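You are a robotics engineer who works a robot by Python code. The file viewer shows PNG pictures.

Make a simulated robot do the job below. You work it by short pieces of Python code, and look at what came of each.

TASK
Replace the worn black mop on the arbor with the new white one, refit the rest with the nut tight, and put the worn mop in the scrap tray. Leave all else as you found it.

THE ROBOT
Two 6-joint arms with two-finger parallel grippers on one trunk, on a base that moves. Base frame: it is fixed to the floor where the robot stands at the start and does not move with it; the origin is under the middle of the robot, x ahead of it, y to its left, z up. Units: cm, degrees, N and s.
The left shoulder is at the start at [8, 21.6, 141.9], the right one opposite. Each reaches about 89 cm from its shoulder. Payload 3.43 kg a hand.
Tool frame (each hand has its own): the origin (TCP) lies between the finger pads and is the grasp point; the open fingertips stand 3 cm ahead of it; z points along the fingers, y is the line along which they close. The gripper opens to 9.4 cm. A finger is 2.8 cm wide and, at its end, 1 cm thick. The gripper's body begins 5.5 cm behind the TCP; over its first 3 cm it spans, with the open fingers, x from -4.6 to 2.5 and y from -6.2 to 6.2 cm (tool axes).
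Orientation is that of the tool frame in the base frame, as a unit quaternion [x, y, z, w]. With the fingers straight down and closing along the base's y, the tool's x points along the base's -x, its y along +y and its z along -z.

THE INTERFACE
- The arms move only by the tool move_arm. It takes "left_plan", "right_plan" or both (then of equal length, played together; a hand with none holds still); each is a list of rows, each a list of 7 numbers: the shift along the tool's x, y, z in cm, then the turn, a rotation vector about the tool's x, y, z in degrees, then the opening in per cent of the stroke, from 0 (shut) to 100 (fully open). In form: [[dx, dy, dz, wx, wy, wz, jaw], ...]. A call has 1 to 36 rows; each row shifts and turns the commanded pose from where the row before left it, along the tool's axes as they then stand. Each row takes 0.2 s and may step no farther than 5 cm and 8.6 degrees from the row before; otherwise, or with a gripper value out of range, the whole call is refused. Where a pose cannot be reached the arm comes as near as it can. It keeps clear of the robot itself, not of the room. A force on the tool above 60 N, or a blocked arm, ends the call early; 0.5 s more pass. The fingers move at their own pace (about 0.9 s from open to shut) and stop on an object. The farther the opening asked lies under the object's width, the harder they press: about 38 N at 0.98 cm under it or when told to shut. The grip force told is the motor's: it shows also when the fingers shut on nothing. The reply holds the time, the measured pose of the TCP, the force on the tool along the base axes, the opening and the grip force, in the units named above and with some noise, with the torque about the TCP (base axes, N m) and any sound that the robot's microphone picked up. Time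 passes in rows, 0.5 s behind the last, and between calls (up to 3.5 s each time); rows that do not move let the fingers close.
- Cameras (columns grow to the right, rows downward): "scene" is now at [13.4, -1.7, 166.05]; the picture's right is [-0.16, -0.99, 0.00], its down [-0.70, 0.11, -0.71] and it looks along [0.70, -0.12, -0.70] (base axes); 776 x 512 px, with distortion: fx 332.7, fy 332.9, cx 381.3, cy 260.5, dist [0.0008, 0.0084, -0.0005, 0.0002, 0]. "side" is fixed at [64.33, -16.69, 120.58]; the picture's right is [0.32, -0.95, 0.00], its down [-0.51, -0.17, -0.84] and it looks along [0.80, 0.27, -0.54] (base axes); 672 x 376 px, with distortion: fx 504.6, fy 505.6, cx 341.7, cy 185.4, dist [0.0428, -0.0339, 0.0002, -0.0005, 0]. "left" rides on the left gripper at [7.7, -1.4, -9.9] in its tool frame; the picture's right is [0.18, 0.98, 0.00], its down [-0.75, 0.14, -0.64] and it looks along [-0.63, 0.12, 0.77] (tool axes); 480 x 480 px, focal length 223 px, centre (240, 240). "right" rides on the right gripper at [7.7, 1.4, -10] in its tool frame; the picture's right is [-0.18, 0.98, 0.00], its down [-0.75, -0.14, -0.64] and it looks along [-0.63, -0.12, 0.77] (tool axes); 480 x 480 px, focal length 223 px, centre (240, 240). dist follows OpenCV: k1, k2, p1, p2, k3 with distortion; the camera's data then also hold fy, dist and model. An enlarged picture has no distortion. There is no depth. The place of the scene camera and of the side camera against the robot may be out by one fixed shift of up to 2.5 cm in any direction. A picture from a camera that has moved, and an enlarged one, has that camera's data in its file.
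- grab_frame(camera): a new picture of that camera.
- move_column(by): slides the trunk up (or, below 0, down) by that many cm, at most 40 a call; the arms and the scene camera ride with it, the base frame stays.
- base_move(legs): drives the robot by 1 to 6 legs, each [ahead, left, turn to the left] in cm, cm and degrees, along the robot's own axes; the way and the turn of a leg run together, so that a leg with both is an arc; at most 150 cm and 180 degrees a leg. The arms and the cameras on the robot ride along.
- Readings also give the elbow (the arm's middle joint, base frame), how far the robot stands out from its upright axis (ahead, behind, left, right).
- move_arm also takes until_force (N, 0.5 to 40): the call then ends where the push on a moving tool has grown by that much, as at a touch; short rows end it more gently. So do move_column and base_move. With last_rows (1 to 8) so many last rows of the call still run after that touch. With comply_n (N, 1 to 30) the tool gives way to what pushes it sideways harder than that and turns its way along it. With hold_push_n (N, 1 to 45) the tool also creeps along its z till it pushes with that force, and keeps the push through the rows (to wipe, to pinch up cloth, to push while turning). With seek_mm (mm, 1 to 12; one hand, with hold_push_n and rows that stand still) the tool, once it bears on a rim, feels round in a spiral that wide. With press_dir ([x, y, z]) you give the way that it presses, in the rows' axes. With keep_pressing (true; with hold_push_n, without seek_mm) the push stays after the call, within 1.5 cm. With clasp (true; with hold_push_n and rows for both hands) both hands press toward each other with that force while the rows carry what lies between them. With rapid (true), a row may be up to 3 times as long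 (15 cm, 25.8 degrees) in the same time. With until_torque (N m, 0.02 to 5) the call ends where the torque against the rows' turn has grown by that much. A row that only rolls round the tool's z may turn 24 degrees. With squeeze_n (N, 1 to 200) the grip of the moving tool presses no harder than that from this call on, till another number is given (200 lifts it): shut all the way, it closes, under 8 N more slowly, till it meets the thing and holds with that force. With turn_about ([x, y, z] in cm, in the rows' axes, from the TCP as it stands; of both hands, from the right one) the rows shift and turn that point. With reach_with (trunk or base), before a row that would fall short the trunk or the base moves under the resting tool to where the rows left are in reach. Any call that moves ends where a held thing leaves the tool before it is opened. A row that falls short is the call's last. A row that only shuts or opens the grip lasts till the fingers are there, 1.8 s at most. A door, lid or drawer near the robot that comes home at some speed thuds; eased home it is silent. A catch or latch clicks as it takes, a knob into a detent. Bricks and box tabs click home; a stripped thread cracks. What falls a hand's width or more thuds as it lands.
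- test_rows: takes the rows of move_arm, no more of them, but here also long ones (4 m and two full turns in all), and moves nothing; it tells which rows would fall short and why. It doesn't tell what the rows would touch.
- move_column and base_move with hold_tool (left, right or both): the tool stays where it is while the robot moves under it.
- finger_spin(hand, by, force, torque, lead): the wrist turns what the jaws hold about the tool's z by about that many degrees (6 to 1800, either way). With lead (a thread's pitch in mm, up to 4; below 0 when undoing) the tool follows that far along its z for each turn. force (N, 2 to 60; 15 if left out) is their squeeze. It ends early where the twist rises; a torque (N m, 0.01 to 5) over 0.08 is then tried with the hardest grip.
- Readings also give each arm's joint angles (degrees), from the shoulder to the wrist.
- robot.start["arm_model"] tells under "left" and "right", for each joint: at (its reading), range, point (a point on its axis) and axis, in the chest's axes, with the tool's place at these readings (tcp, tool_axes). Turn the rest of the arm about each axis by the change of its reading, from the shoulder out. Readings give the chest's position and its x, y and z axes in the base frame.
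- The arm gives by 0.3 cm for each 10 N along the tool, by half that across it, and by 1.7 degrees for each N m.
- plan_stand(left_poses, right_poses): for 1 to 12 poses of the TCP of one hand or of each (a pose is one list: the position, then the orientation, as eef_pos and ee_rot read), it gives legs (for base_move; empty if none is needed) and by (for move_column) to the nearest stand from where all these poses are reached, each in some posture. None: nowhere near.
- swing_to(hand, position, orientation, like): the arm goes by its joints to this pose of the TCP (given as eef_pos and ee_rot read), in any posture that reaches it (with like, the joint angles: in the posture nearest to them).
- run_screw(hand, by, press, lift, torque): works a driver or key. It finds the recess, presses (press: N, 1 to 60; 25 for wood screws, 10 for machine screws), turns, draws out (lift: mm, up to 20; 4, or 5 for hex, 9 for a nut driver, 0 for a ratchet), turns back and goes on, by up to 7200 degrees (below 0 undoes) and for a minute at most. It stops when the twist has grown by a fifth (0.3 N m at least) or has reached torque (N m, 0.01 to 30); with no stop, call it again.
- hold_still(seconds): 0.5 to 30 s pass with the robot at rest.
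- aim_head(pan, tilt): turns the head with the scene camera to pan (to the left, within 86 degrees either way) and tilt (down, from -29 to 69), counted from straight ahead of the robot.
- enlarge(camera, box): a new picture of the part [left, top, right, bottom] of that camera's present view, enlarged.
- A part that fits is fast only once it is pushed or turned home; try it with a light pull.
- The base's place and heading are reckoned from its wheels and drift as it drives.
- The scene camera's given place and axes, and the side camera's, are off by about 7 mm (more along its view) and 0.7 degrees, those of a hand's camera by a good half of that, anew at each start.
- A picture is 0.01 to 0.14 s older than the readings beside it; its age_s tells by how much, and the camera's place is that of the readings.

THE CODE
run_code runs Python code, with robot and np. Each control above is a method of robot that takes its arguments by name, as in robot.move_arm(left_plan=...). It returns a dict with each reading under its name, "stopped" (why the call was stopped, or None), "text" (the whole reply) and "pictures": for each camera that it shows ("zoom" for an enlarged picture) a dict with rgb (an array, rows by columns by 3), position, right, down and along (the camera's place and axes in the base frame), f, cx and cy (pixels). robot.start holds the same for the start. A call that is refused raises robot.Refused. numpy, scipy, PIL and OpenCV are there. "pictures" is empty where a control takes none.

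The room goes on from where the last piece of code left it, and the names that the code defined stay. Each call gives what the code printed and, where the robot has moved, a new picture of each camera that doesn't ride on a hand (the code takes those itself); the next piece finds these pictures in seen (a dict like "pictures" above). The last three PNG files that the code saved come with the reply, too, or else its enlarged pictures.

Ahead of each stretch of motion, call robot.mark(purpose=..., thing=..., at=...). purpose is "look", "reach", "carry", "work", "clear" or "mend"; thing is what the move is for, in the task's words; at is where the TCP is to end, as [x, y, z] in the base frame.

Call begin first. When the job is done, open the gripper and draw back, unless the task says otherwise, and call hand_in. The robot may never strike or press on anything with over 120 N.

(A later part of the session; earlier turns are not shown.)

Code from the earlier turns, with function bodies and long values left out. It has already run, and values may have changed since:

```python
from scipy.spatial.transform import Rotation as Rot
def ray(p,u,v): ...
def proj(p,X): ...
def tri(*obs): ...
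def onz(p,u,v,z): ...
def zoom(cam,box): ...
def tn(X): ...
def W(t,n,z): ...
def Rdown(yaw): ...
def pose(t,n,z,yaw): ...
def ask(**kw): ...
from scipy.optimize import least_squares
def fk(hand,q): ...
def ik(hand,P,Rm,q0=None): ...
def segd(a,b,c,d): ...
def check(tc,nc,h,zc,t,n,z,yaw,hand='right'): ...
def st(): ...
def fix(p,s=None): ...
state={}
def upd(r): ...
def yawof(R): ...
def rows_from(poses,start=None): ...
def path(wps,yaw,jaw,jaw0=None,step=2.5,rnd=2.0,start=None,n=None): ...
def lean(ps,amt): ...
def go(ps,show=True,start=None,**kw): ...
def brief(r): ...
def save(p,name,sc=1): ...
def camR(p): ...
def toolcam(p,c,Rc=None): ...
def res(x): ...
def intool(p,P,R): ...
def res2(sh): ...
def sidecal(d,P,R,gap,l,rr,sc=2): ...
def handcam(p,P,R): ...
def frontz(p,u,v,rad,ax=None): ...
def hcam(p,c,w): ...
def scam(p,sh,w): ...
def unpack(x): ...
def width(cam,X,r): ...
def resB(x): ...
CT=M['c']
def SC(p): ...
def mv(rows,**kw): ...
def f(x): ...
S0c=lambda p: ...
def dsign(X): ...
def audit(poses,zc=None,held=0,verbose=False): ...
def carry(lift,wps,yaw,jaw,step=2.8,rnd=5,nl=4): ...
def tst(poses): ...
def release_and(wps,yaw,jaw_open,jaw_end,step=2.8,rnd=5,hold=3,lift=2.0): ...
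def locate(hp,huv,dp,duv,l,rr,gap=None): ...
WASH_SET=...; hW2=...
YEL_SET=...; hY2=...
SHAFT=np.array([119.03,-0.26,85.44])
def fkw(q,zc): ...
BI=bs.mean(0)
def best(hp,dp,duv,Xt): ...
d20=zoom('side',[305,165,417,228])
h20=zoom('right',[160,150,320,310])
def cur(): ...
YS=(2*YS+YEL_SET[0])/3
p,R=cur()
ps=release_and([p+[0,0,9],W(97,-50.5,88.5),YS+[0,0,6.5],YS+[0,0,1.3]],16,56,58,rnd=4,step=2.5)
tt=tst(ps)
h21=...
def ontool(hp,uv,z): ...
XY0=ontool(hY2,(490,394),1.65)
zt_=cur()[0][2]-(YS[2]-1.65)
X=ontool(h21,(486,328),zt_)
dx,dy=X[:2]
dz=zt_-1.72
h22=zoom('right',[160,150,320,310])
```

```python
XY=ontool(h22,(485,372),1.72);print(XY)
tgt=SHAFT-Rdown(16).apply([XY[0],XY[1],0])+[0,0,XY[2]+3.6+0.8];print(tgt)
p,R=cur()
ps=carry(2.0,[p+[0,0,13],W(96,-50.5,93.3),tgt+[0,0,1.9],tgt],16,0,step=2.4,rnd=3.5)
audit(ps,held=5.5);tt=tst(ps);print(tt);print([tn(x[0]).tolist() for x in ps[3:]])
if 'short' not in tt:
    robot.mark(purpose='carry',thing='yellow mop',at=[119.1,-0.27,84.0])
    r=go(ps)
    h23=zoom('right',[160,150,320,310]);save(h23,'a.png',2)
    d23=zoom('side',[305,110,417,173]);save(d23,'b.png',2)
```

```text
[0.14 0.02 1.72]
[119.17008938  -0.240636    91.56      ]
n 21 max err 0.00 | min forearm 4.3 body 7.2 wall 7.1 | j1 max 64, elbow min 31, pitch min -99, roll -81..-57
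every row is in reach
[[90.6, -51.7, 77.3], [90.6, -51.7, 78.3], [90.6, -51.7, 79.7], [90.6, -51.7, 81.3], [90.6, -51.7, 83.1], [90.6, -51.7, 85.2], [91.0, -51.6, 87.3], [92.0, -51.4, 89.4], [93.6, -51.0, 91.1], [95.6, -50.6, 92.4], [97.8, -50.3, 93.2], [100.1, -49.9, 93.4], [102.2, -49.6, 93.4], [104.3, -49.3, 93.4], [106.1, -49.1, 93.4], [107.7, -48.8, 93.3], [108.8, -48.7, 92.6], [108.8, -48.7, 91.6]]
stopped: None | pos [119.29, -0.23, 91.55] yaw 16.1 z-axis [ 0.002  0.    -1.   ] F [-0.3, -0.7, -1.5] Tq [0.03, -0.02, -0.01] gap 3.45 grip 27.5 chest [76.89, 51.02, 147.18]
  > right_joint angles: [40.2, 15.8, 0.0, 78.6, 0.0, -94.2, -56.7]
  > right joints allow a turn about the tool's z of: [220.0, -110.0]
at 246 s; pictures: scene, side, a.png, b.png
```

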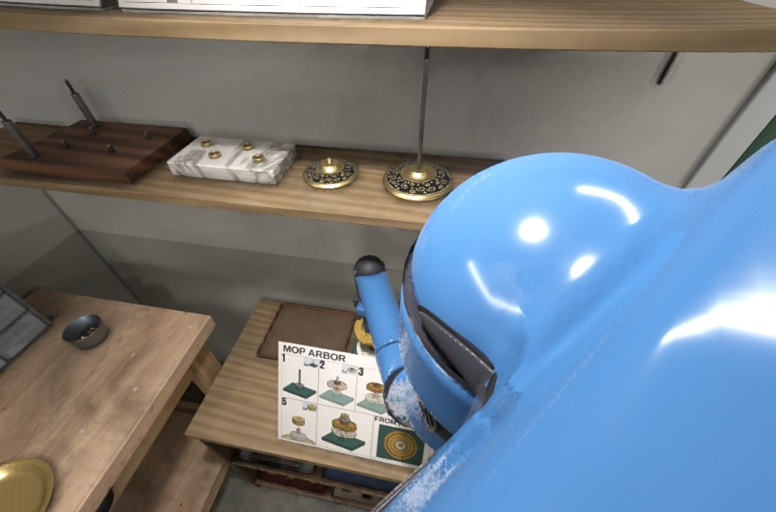

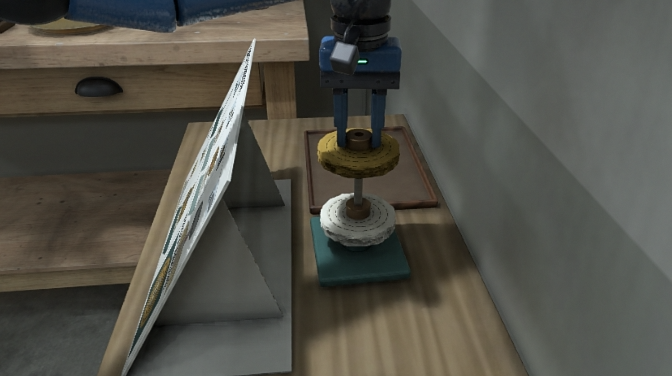

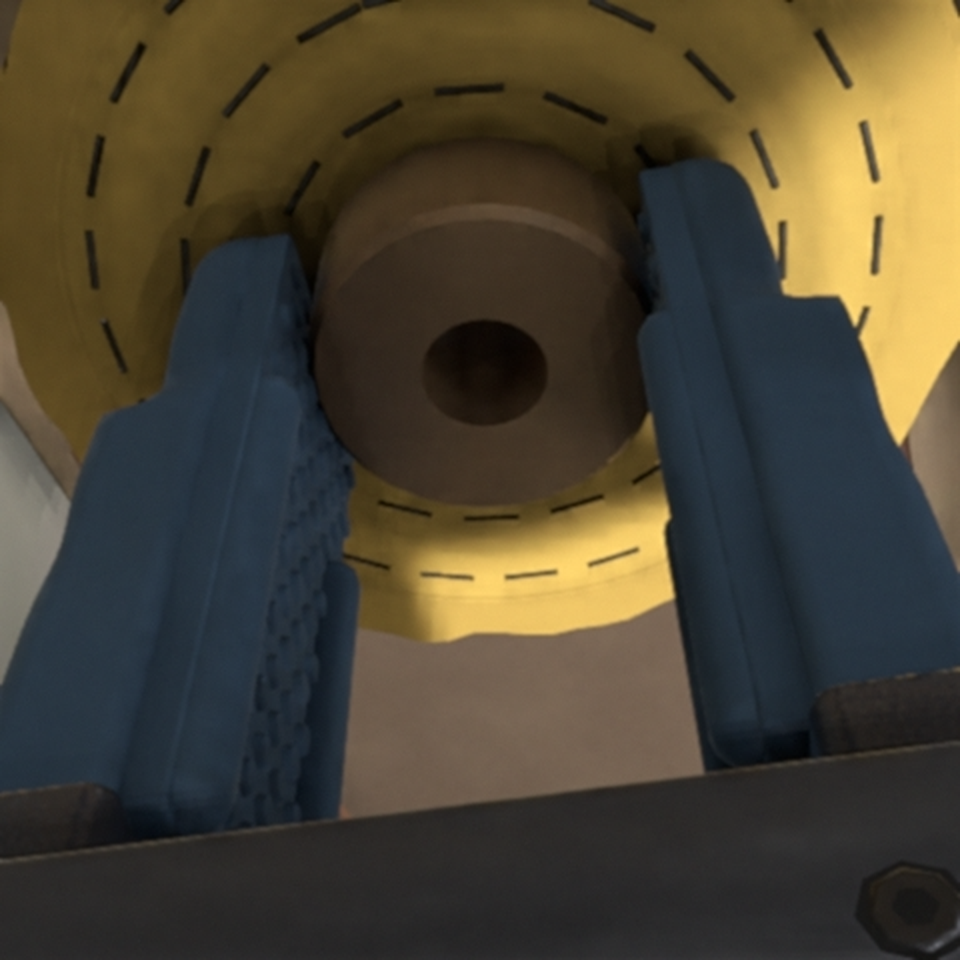

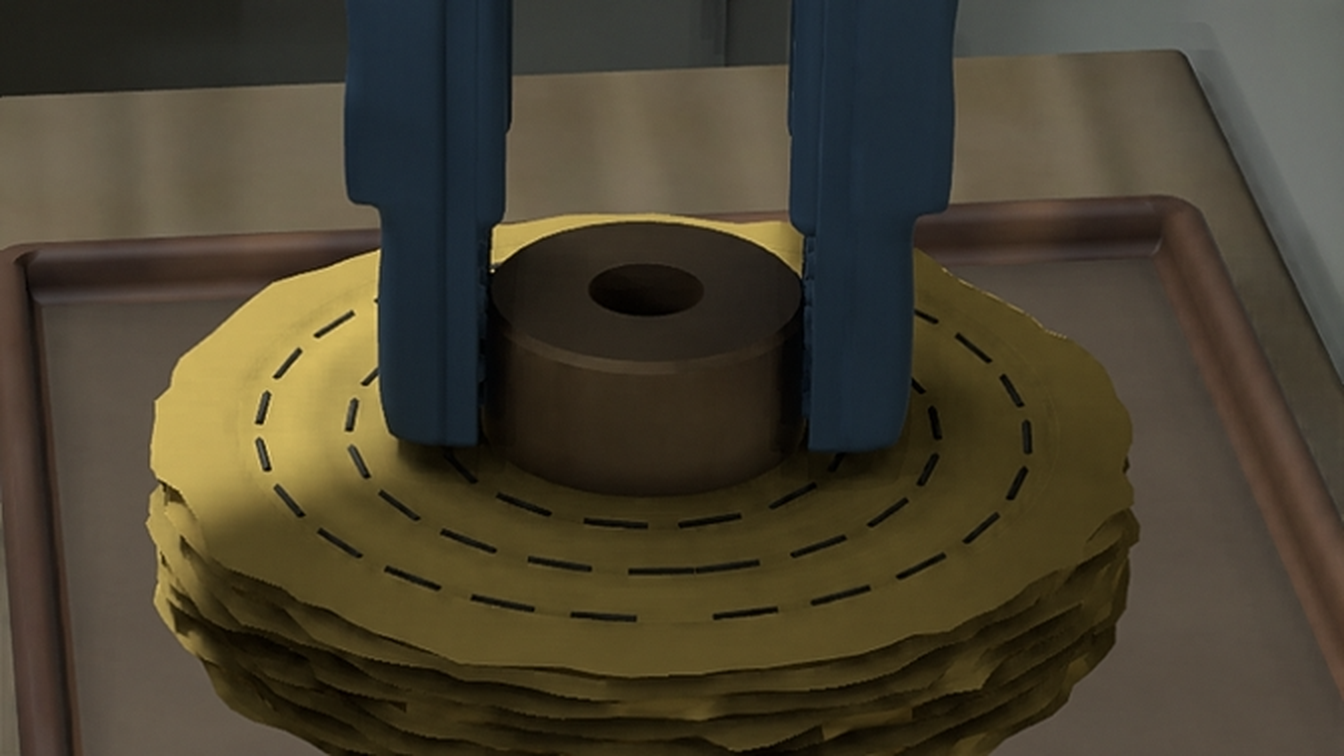

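```python
XY,Pt=locate(h23,(485,372),d23,(646,290),(477,445),(809,450))
Hb,off=best(h23,d23,(646,290),XY)
dx,dy=off[:2]
r=mv([[dx*.6,dy*.6,0.2,0,0,0,0],[dx*.4,dy*.4,0.2,0,0,0,0]]+[[0,0,0.2,0,0,0,0]]*5+[[0,0,0.35,0,0,0,0]]*2+[[0,0,0.5,0,0,0,0]]*9+[[0,0,0.3,0,0,0,0]]*2+[[0,0,0.15,0,0,0,0]]*7,until_force=5)
h24=zoom('right',[160,150,320,310]);save(h24,'a.png',2)
d24=zoom('side',[305,145,417,208]);save(d24,'b.png',2)
```

```text
TCP corr [-0.01  0.   -0.03] res [-0.1 -0.4  0.1  0.4] | in tool [0.16 0.01 1.68] [0.01, 0.01] | world [119.02  -0.19  89.84]
reading [119.18144876  -0.15894256  91.54489768] fk [119.13  -0.12  91.54] cam [119.15  -0.25  91.58]
bore by readings [118.99  -0.2   89.87] with side view [118.99  -0.21  89.86] move in tool [-0.03 -0.06  0.  ]
stopped: stopped in row 25 (right hand): the force on the tool changed by as much as was asked; the commanded pose now lies on the row's line, as far along as the tool got | pos [119.16, -0.3, 83.99] yaw 16.1 z-axis [ 0.  0. -1.] F [-0.2, 1.0, 0.3] Tq [0.01, -0.03, 0.0] gap 3.45 grip 28.3 chest [76.86, 51.07, 147.17]
  > right_joint angles: [40.3, 18.4, 0.0, 61.1, 0.0, -79.4, -56.7]
  > right joints allow a turn about the tool's z of: [220.0, -110.0]
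  > stopped in row 25 (right hand): the force on the tool changed by as much as was asked; the commanded pose now lies on the row's line, as far along as the tool got
at 251 s; pictures: scene, side, a.png, b.png
```

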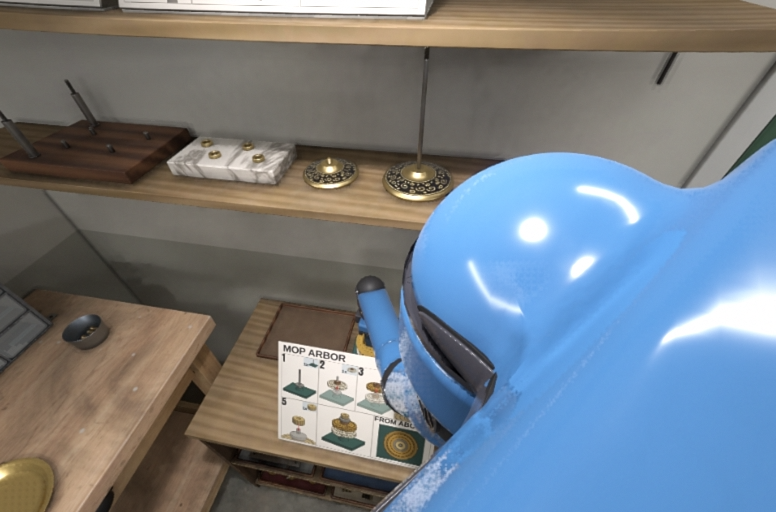

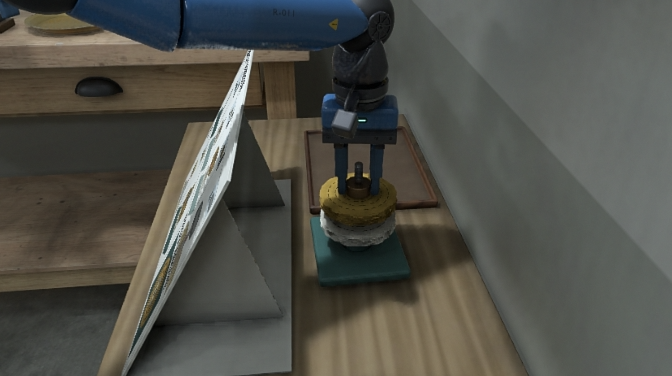

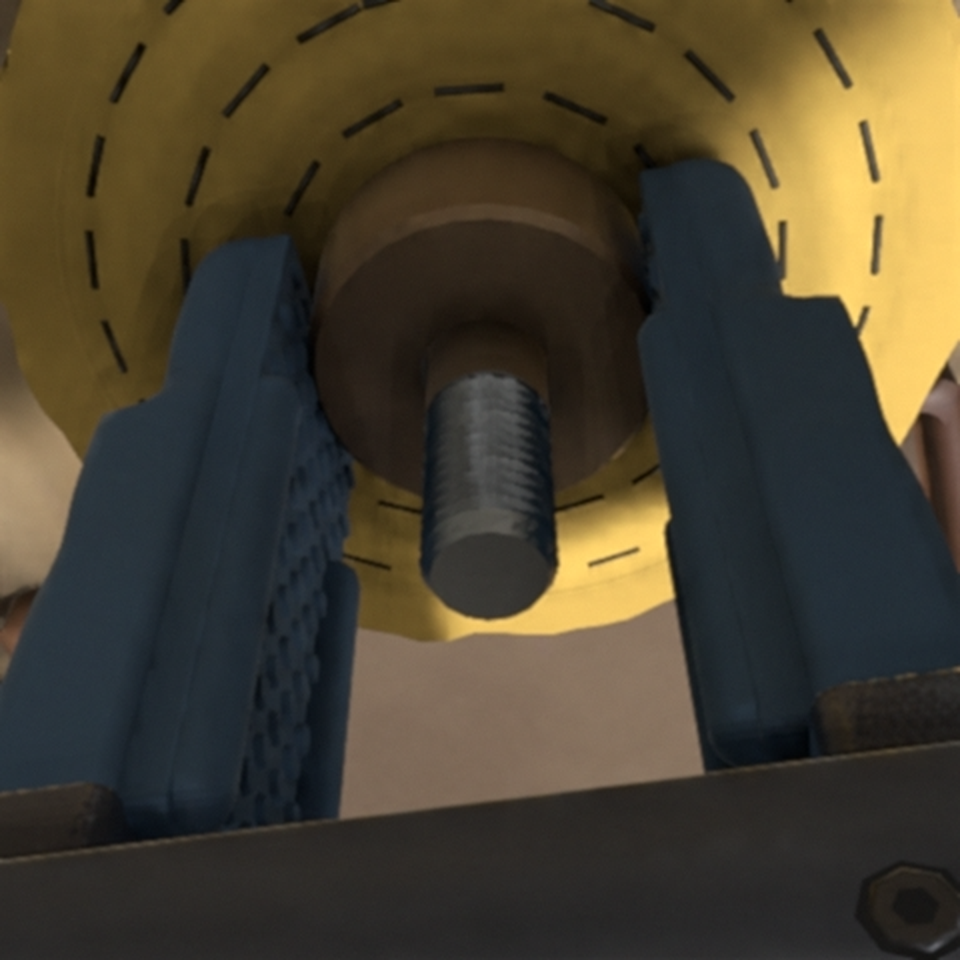

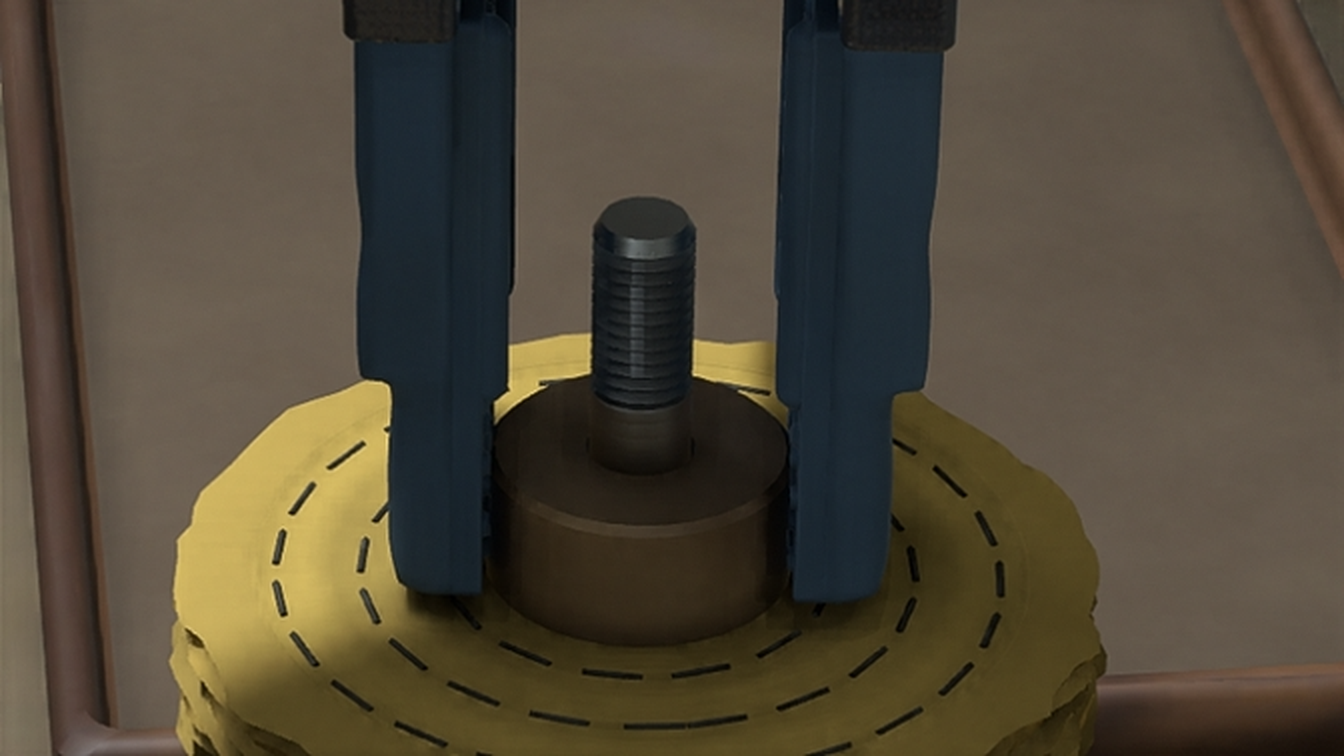

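```python
WS=fkw([90.7,-2.3,0,66.2,0.1,-64.2,-107.0],147.33)+BI;print(WS,WASH_SET[0]);WS=(2*WS+WASH_SET[0])/3
p,R=cur()
ps=release_and([p+[0,0,6.5],W(85,-48,89),W(77,-42,83.5),WS+[0,0,4.5],WS+[0,0,1.2]],16,56,70,rnd=4,step=2.8)
audit(ps);tt=tst(ps);print(tt)
if 'short' not in tt:
    robot.mark(purpose='reach',thing='washer',at=list(WS.round(1)))
    r=go(ps)
    h25=zoom('right',[160,130,320,290]);save(h25,'a.png',2)
```

```text
[84.09926497  0.41431563 73.14757533] [84.2   0.25 73.24]
n 28 max err 0.00 | min forearm 5.4 body 4.1 wall 10.0 | j1 max 91, elbow min 61, pitch min -93, roll -107..-57
every row is in reach
stopped: None | pos [84.06, 0.65, 74.64] yaw 15.7 z-axis [-0.001 -0.004 -1.   ] F [-0.4, 1.2, 0.6] Tq [-0.02, 0.01, -0.01] gap 6.6 grip 0.0 chest [76.88, 51.02, 147.18]
  > right_joint angles: [90.8, -4.7, 0.0, 72.1, 0.0, -67.1, -106.8]
  > right joints allow a turn about the tool's z of: [280.0, -60.0]
at 257 s; pictures: scene, side, a.png
```

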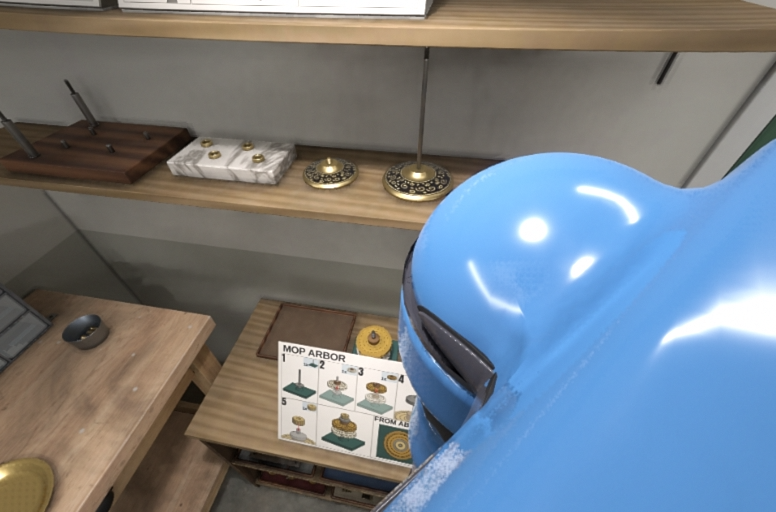

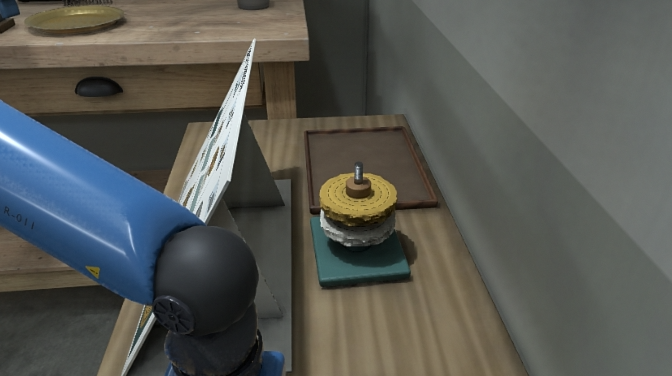

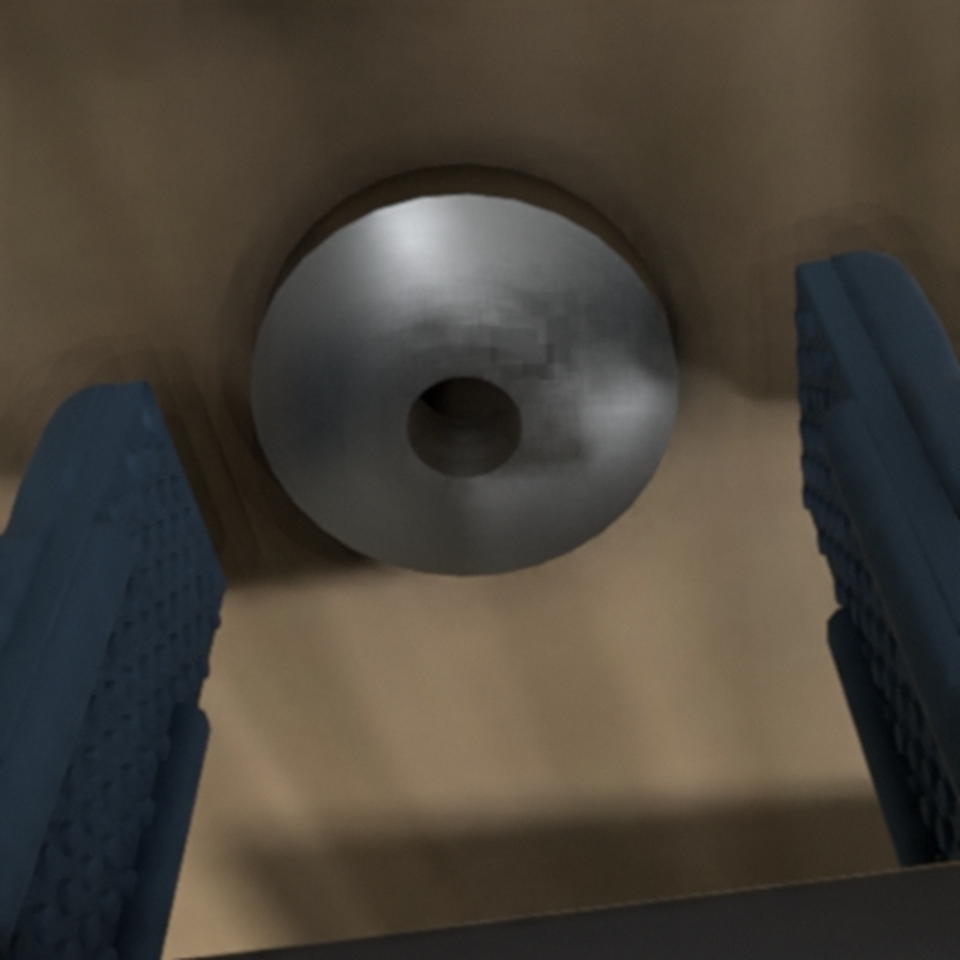

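```python
X0=ontool(hW2,(488,497),1.72);print('as set down',X0)
zt_=cur()[0][2]-(WS[2]-1.72);X=ontool(h25,(465,427),zt_);print(X)
def vext(hp,X,r):
    a=np.linspace(0,2*np.pi,360);u=proj(toolcam(hp,CT),np.array(X)+r*np.c_[np.cos(a),np.sin(a),0*a])*2;return u.min(0).round(0),u.max(0).round(0)
print('rim then',vext(hW2,X0+[0,0,.5],2.39),'seen y 248..647; now',vext(h25,X+[0,0,.5],2.39),'seen x 251..678 y 194..575')
dx,dy=X[:2];dz=zt_-1.76
r=mv([[dx*.6,dy*.6,dz*.5,0,0,0,66],[dx*.4,dy*.4,dz*.37,0,0,0,62],[0,0,dz*.13,0,0,0,58],[0,0,0,0,0,0,0],[0,0,0,0,0,0,0]],squeeze_n=25)
h26=zoom('right',[160,130,320,290]);save(h26,'a.png',2)
```

```text
as set down [0.08 0.04 1.72]
[ 0.09 -0.21  3.16]
rim then (array([255., 247.]), array([721., 649.])) seen y 248..647; now (array([249., 192.]), array([680., 577.])) seen x 251..678 y 194..575
stopped: None | pos [84.29, 0.31, 73.15] yaw 15.7 z-axis [-0.001 -0.004 -1.   ] F [0.0, -0.3, 0.6] Tq [-0.02, 0.01, 0.01] gap 4.69 grip 21.9 chest [76.87, 51.05, 147.18]
  > right_mean force: [0.03, 0.52, 0.84]
  > right_joint angles: [90.5, -2.7, 0.0, 66.8, -0.1, -63.9, -106.5]
  > right joints allow a turn about the tool's z of: [280.0, -60.0]
at 259 s; pictures: scene, side, a.png
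```

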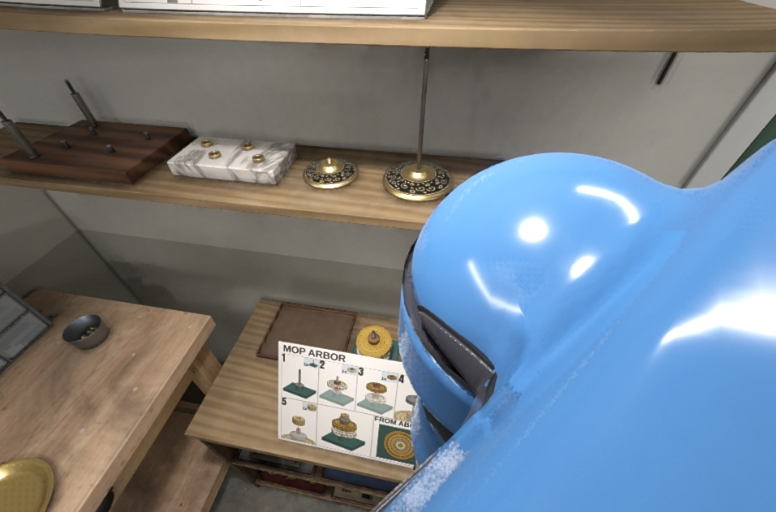

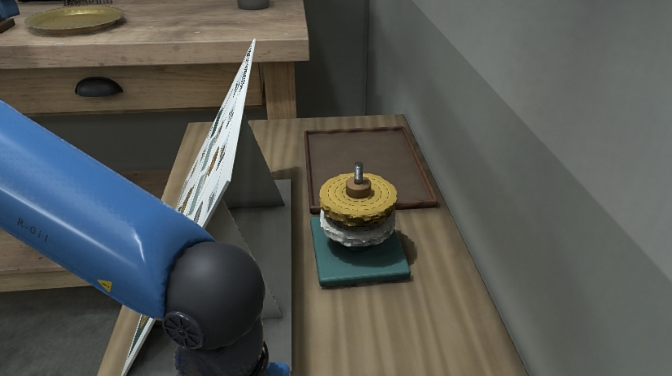

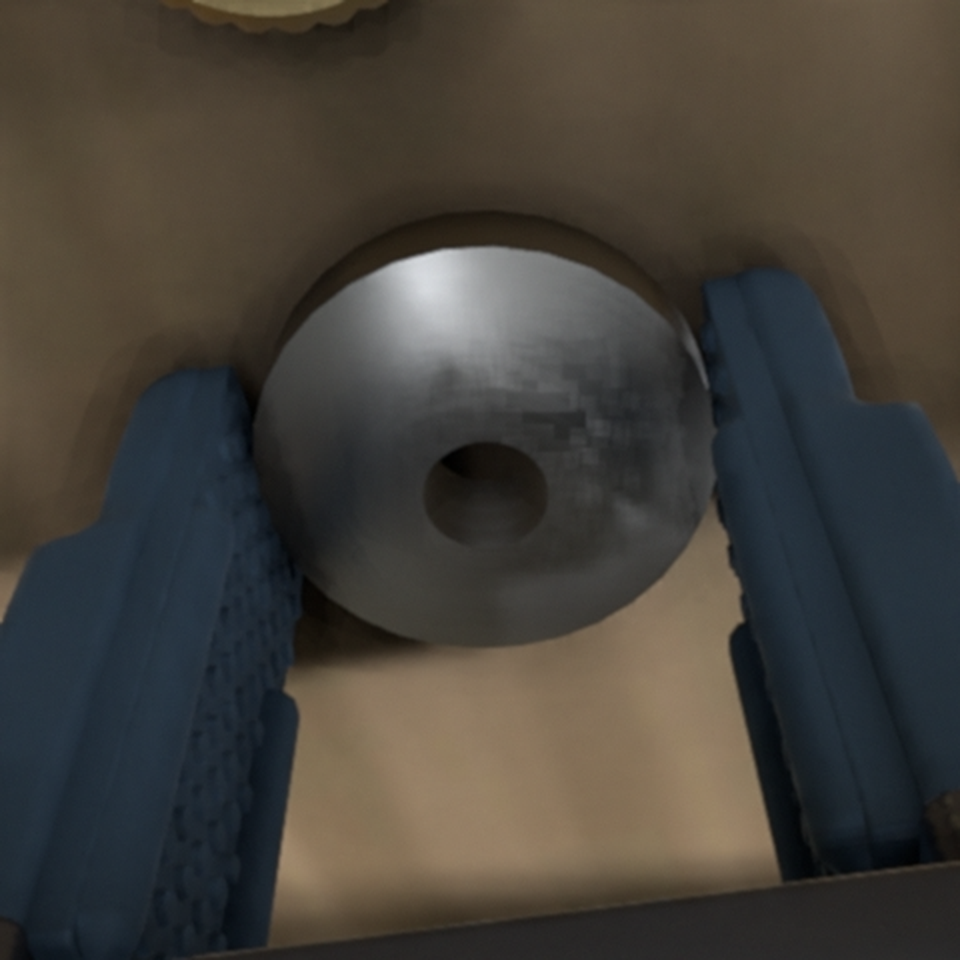

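```python
XWs=ontool(h26,(486,495),1.72);print(XWs)
tgt=SHAFT-Rdown(16).apply([XWs[0],XWs[1],0])+[0,0,XWs[2]+1.5+0.8];print(tgt)
p,R=cur()
ps=carry(1.5,[p+[0,0,4.5],W(77,-42,84),W(85,-48,90.3),tgt+[0,0,1.9],tgt],16,0,step=2.7,rnd=3.5)
audit(ps,held=2.4);tt=tst(ps);print(tt)
if 'short' not in tt:
    robot.mark(purpose='carry',thing='washer',at=[119.1,-0.27,85.5])
    r=go(ps)
    h27=zoom('right',[160,130,320,290]);save(h27,'a.png',2)
    d27=zoom('side',[305,125,417,188]);save(d27,'b.png',2)
```

```text
[0.1  0.02 1.72]
[119.13163892  -0.2516615   89.46      ]
n 27 max err 0.00 | min forearm 5.2 body 4.3 wall 10.0 | j1 max 91, elbow min 67, pitch min -95, roll -107..-57
every row is in reach
stopped: None | pos [119.08, -0.69, 89.52] yaw 16.1 z-axis [ 0.002  0.002 -1.   ] F [-0.1, 0.6, -2.0] Tq [0.01, 0.0, -0.03] gap 4.69 grip 22.2 chest [76.9, 51.0, 147.18]
  > right_joint angles: [40.8, 16.6, 0.0, 73.8, 0.0, -90.5, -57.3]
  > right joints allow a turn about the tool's z of: [230.0, -110.0]
at 265 s; pictures: scene, side, a.png, b.png
```

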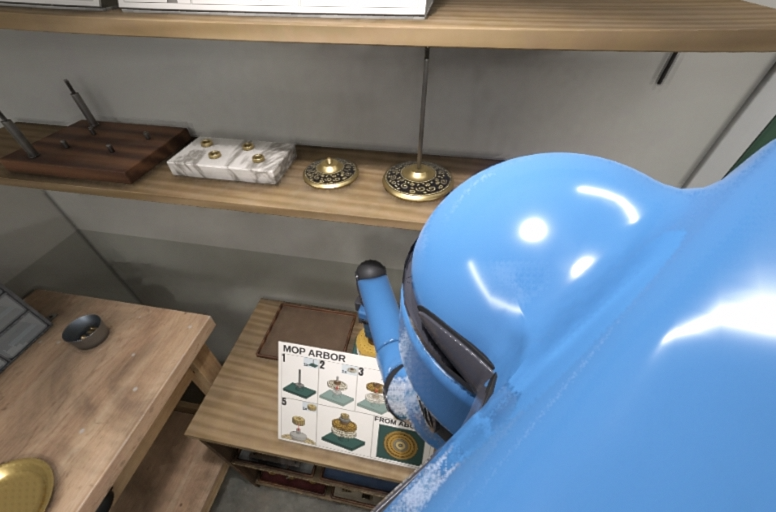

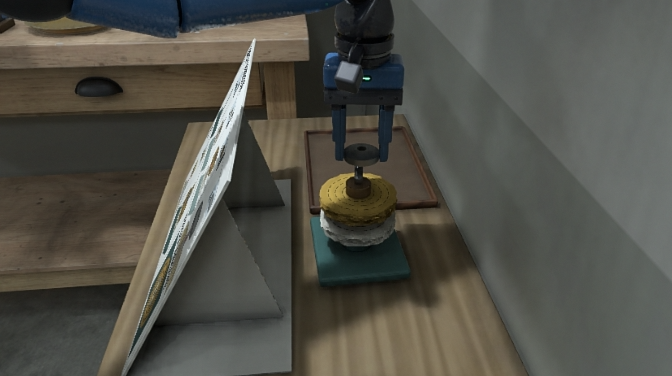

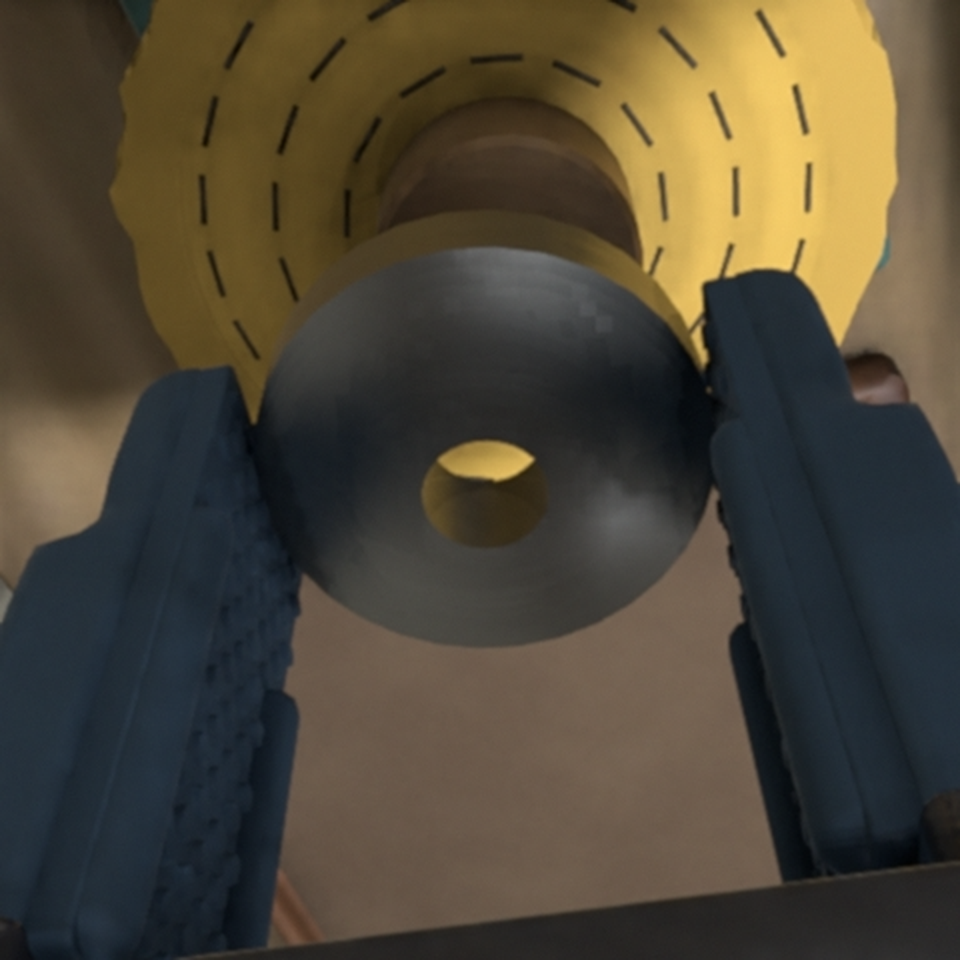

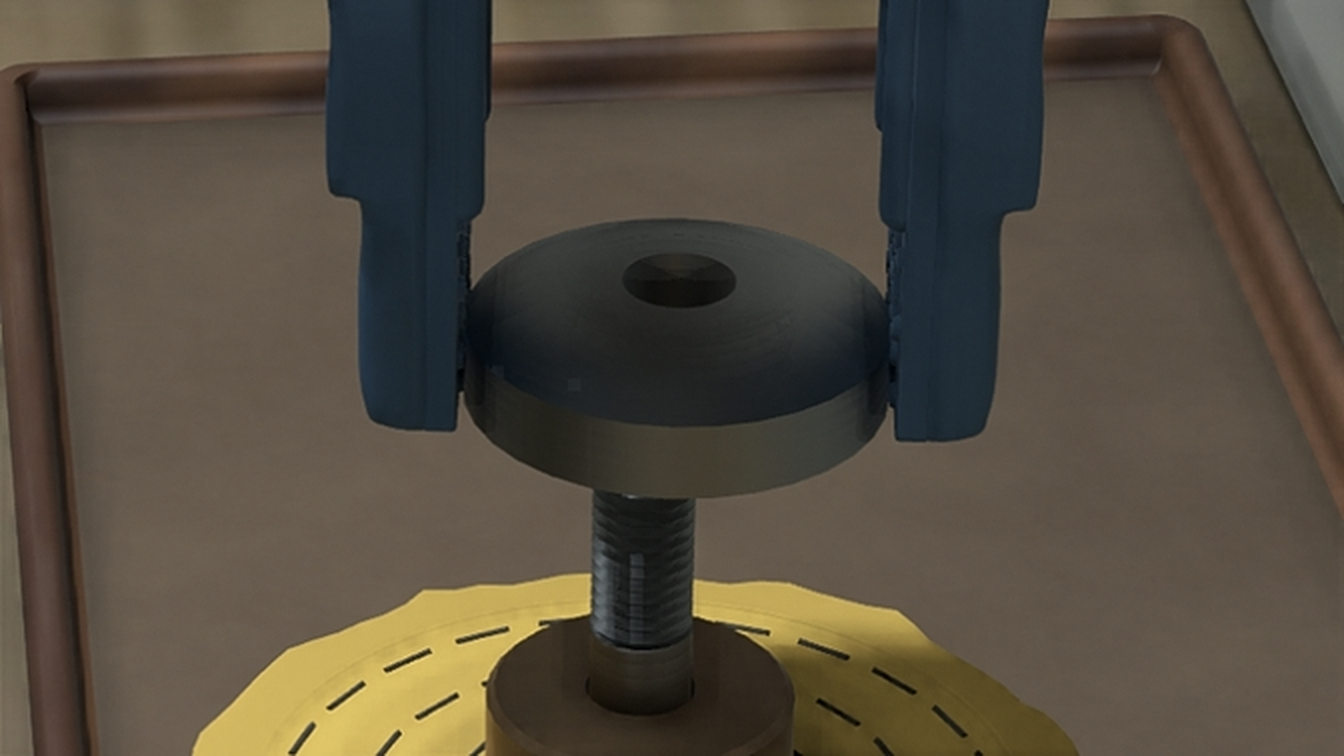

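```python
XWs,Pt=locate(h27,(485,494),d27,(679.5,280),(457,431),(897,441))
Hb,off=best(h27,d27,(679.5,280),XWs)
dx,dy=off[:2]
r=mv([[dx*.5,dy*.5,0.12,0,0,0,0],[dx*.35,dy*.35,0.13,0,0,0,0],[dx*.15,dy*.15,0.15,0,0,0,0]]+[[0,0,0.2,0,0,0,0]]*5+[[0,0,0.35,0,0,0,0]]*6+[[0,0,0.15,0,0,0,0]]*8,until_force=4)
h28=zoom('right',[160,130,320,290]);save(h28,'a.png',2)
d28=zoom('side',[305,140,417,203]);save(d28,'b.png',2)
```

```text
TCP corr [0.03 0.   0.04] res [-0.2  0.   0.1  0. ] | in tool [0.13 0.01 1.7 ] [0.0, 0.0] | world [118.91  -0.66  87.85]
reading [119.00369459  -0.63925812  89.5114464 ] fk [118.97  -0.61  89.51] cam [119.09  -0.88  89.52]
bore by readings [118.88  -0.71  87.81] with side view [118.9   -0.67  87.85] move in tool [-0.24  0.36  0.  ]
stopped: stopped in row 8 (right hand): the force on the tool changed by as much as was asked; the commanded pose now lies on the row's line, as far along as the tool got | pos [119.38, -0.28, 88.4] yaw 16.1 z-axis [ 0.002  0.002 -1.   ] F [-0.7, 0.0, -1.0] Tq [0.0, 0.04, -0.01] gap 4.69 grip 22.3 chest [76.76, 50.91, 147.07]
  > right_joint angles: [40.1, 16.6, 0.0, 71.8, 0.0, -88.5, -56.6]
  > right joints allow a turn about the tool's z of: [220.0, -110.0]
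  > stopped in row 8 (right hand): the force on the tool changed by as much as was asked; the commanded pose now lies on the row's line, as far along as the tool got
at 267 s; pictures: scene, side, a.png, b.png
```

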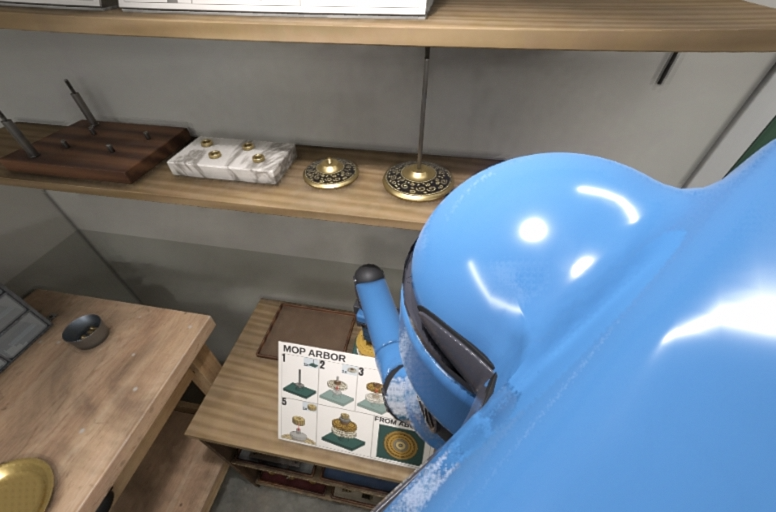

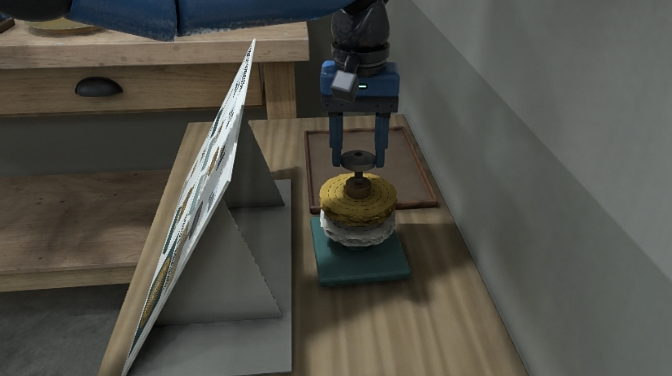

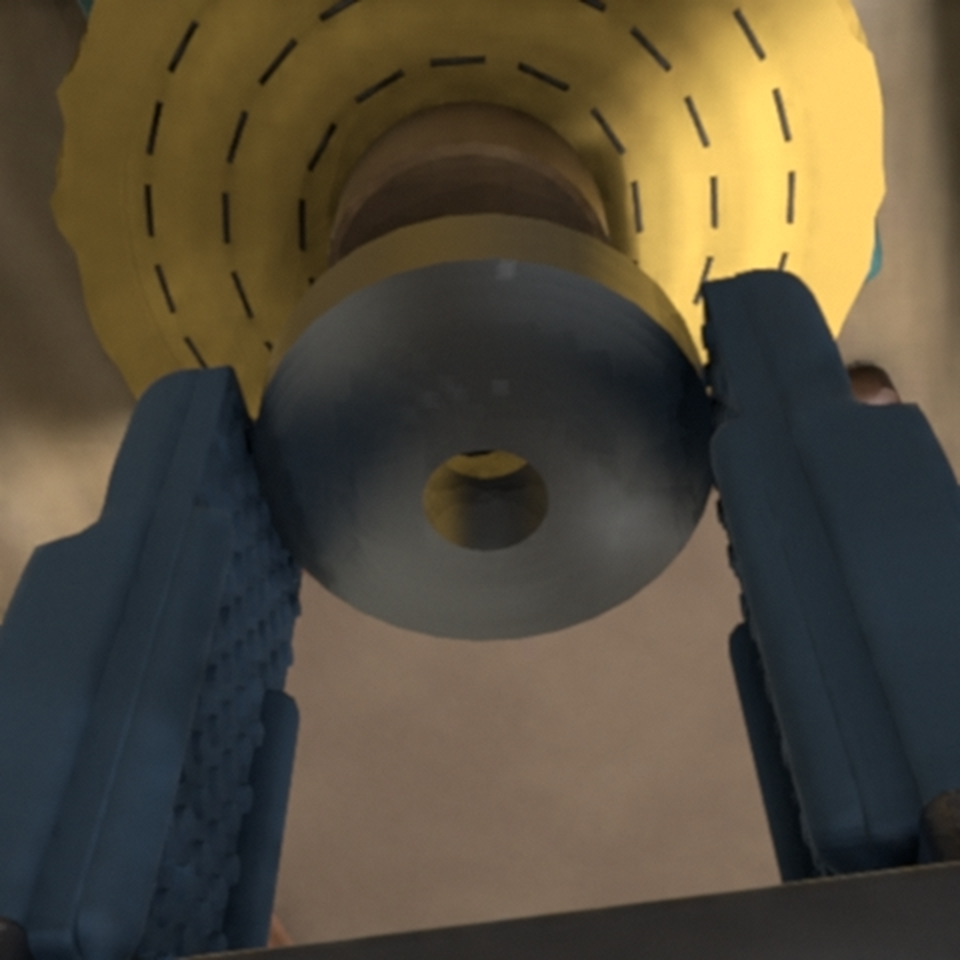

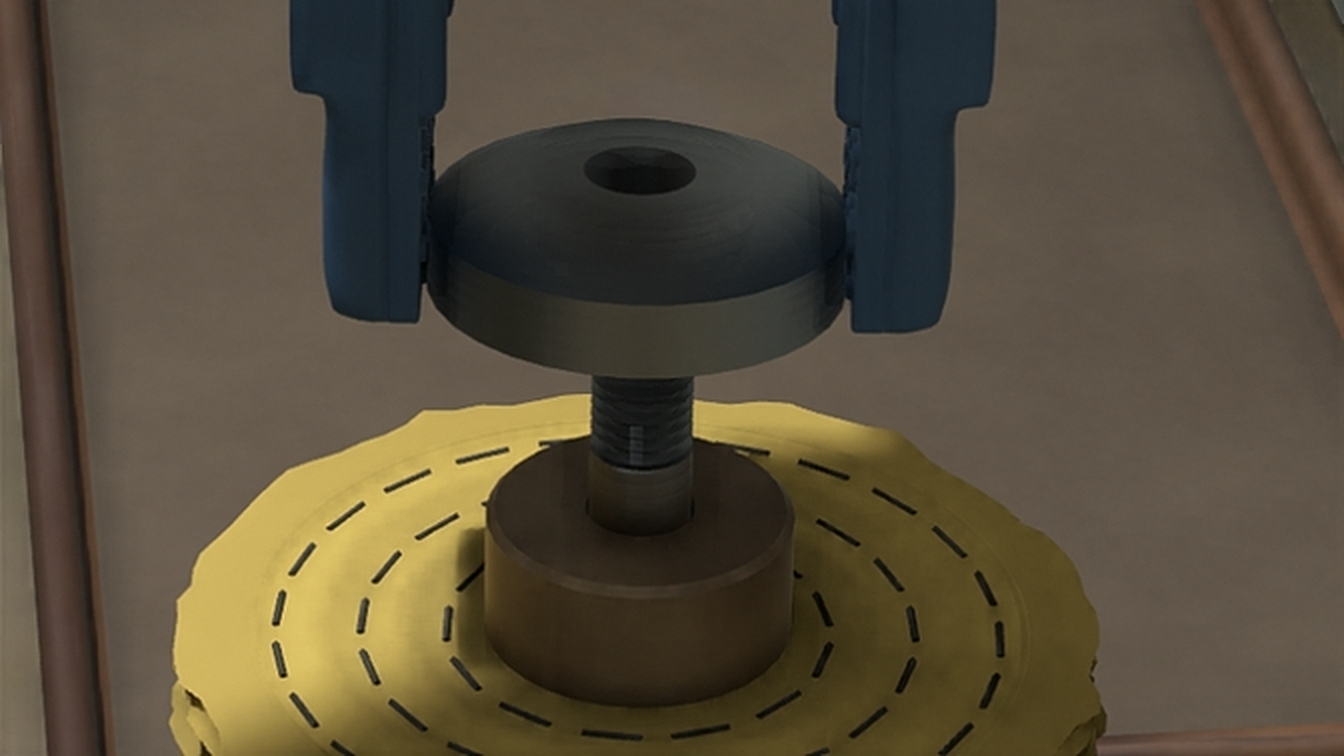

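```python
a24=[(469,90),(372,118),(303,189),(575,107),(198,177),(247,88),(709,75),(763,158)]
def shaft_from_stitches(hp,b):
    Q=np.array([ontool(h24,uv,1.68+1.58) for uv in a24]).astype(float)-np.array([0.16,0.01,1.68])
    def f(x): return (proj(toolcam(hp,CT),Rot.from_euler('z',x[3],degrees=True).apply(Q)+x[:3])*2-np.array(b)).ravel()
    s=least_squares(f,[0,0,6,0]);print('yellow hub top in tool',s.x.round(2),'rms',s.fun.std().round(1));return s.x
y28=shaft_from_stitches(h28,[(457,61),(380,86),(322,146),(543,76),(237,137),(278,61),(651,49),(697,121)])
y27=shaft_from_stitches(h27,[(497,58),(423,82),(367,140),(577,73),(287,129),(328,59),(679,48),(721,115)])
# washer pose in the fingers
def circ(c,tilt,r,dz):
    Rw=Rot.from_euler('y',tilt,degrees=True);a=np.linspace(0,2*np.pi,360)
    return np.array(c)+Rw.apply(np.c_[r*np.cos(a),r*np.sin(a),0*a+dz])
def ext(hp,Xs): u=proj(toolcam(hp,CT),Xs)*2;return u[:,1].min(),u[:,1].max()
P,R=cur();sc_=intool(SC(d28),P,R)
def f(x):
    c=[x[0],0.02,x[1]];a=ext(h28,circ(c,x[2],2.39,0.5));b=ext(h28,circ(c,x[2],0.64,0));d=ext(h28,circ(c,x[2],2.39,1.45))
    return [a[0]-260,a[1]-640,b[0]-450,b[1]-550,d[0]-213,(x[1]-1.7)*100]
s=least_squares(f,[0.1,1.7,0]);print('washer bore top x,z,tilt',s.x.round(2),s.fun.round(1))
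print('bore bottom',np.array([s.x[0],0.02,s.x[1]])+Rot.from_euler('y',s.x[2],degrees=True).apply([0,0,1.45]))
```

```text
yellow hub top in tool [ 0.36 -0.11  5.92  0.06] rms 0.8
yellow hub top in tool [-0.    0.31  7.01  0.14] rms 0.8
washer bore top x,z,tilt [0.02 1.71 4.81] [-0.2 -0.   0.8  1.9 -1.9  0.6]
bore bottom [0.13814513 0.02       3.15088451]
at 267 s; pictures: none, as the robot has not moved
```

```python
P,R=cur();bb=np.array([0.14,0.02,3.15]);B0=P+R.apply(bb);B1=P+R.apply([0.33,-0.08,3.15])
ps=[]
for k in (0.35,0.7,1.0):
    Rk=R*Rot.from_euler('y',-4.2*k,degrees=True);ps.append((B0+(B1-B0)*k+[0,0,0.04*k]-Rk.apply(bb),Rk,0))
Pk=ps[-1][0];z=0
for d in [0.1,0.15,0.15,0.2,0.2,0.25,0.3,0.35,0.35,0.35,0.25]+[0.15]*6:
    z+=d;ps.append((Pk-[0,0,z],Rk,0))
robot.mark(purpose='mend',thing='washer',at=[119.1,-0.27,85.5])
r=go(ps,until_force=5)
h29=zoom('right',[160,130,320,290]);save(h29,'a.png',2)
d29=zoom('side',[305,140,417,203]);save(d29,'b.png',2)
```

```text
stopped: stopped in row 17 (right hand): the force on the tool changed by as much as was asked; the commanded pose now lies on the row's line, as far along as the tool got | pos [118.87, -0.29, 85.56] yaw 16.1 z-axis [ 0.071  0.024 -0.997] F [1.3, -1.8, -1.8] Tq [-0.03, -0.05, 0.02] gap 4.7 grip 22.2 chest [76.77, 50.86, 147.07]
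  > right_joint angles: [42.3, 15.7, 0.0, 67.8, 3.9, -81.4, -59.3]
  > right joints allow a turn about the tool's z of: [230.0, -110.0]
  > stopped in row 17 (right hand): the force on the tool changed by as much as was asked; the commanded pose now lies on the row's line, as far along as the tool got
at 271 s; pictures: scene, side, a.png, b.png
```

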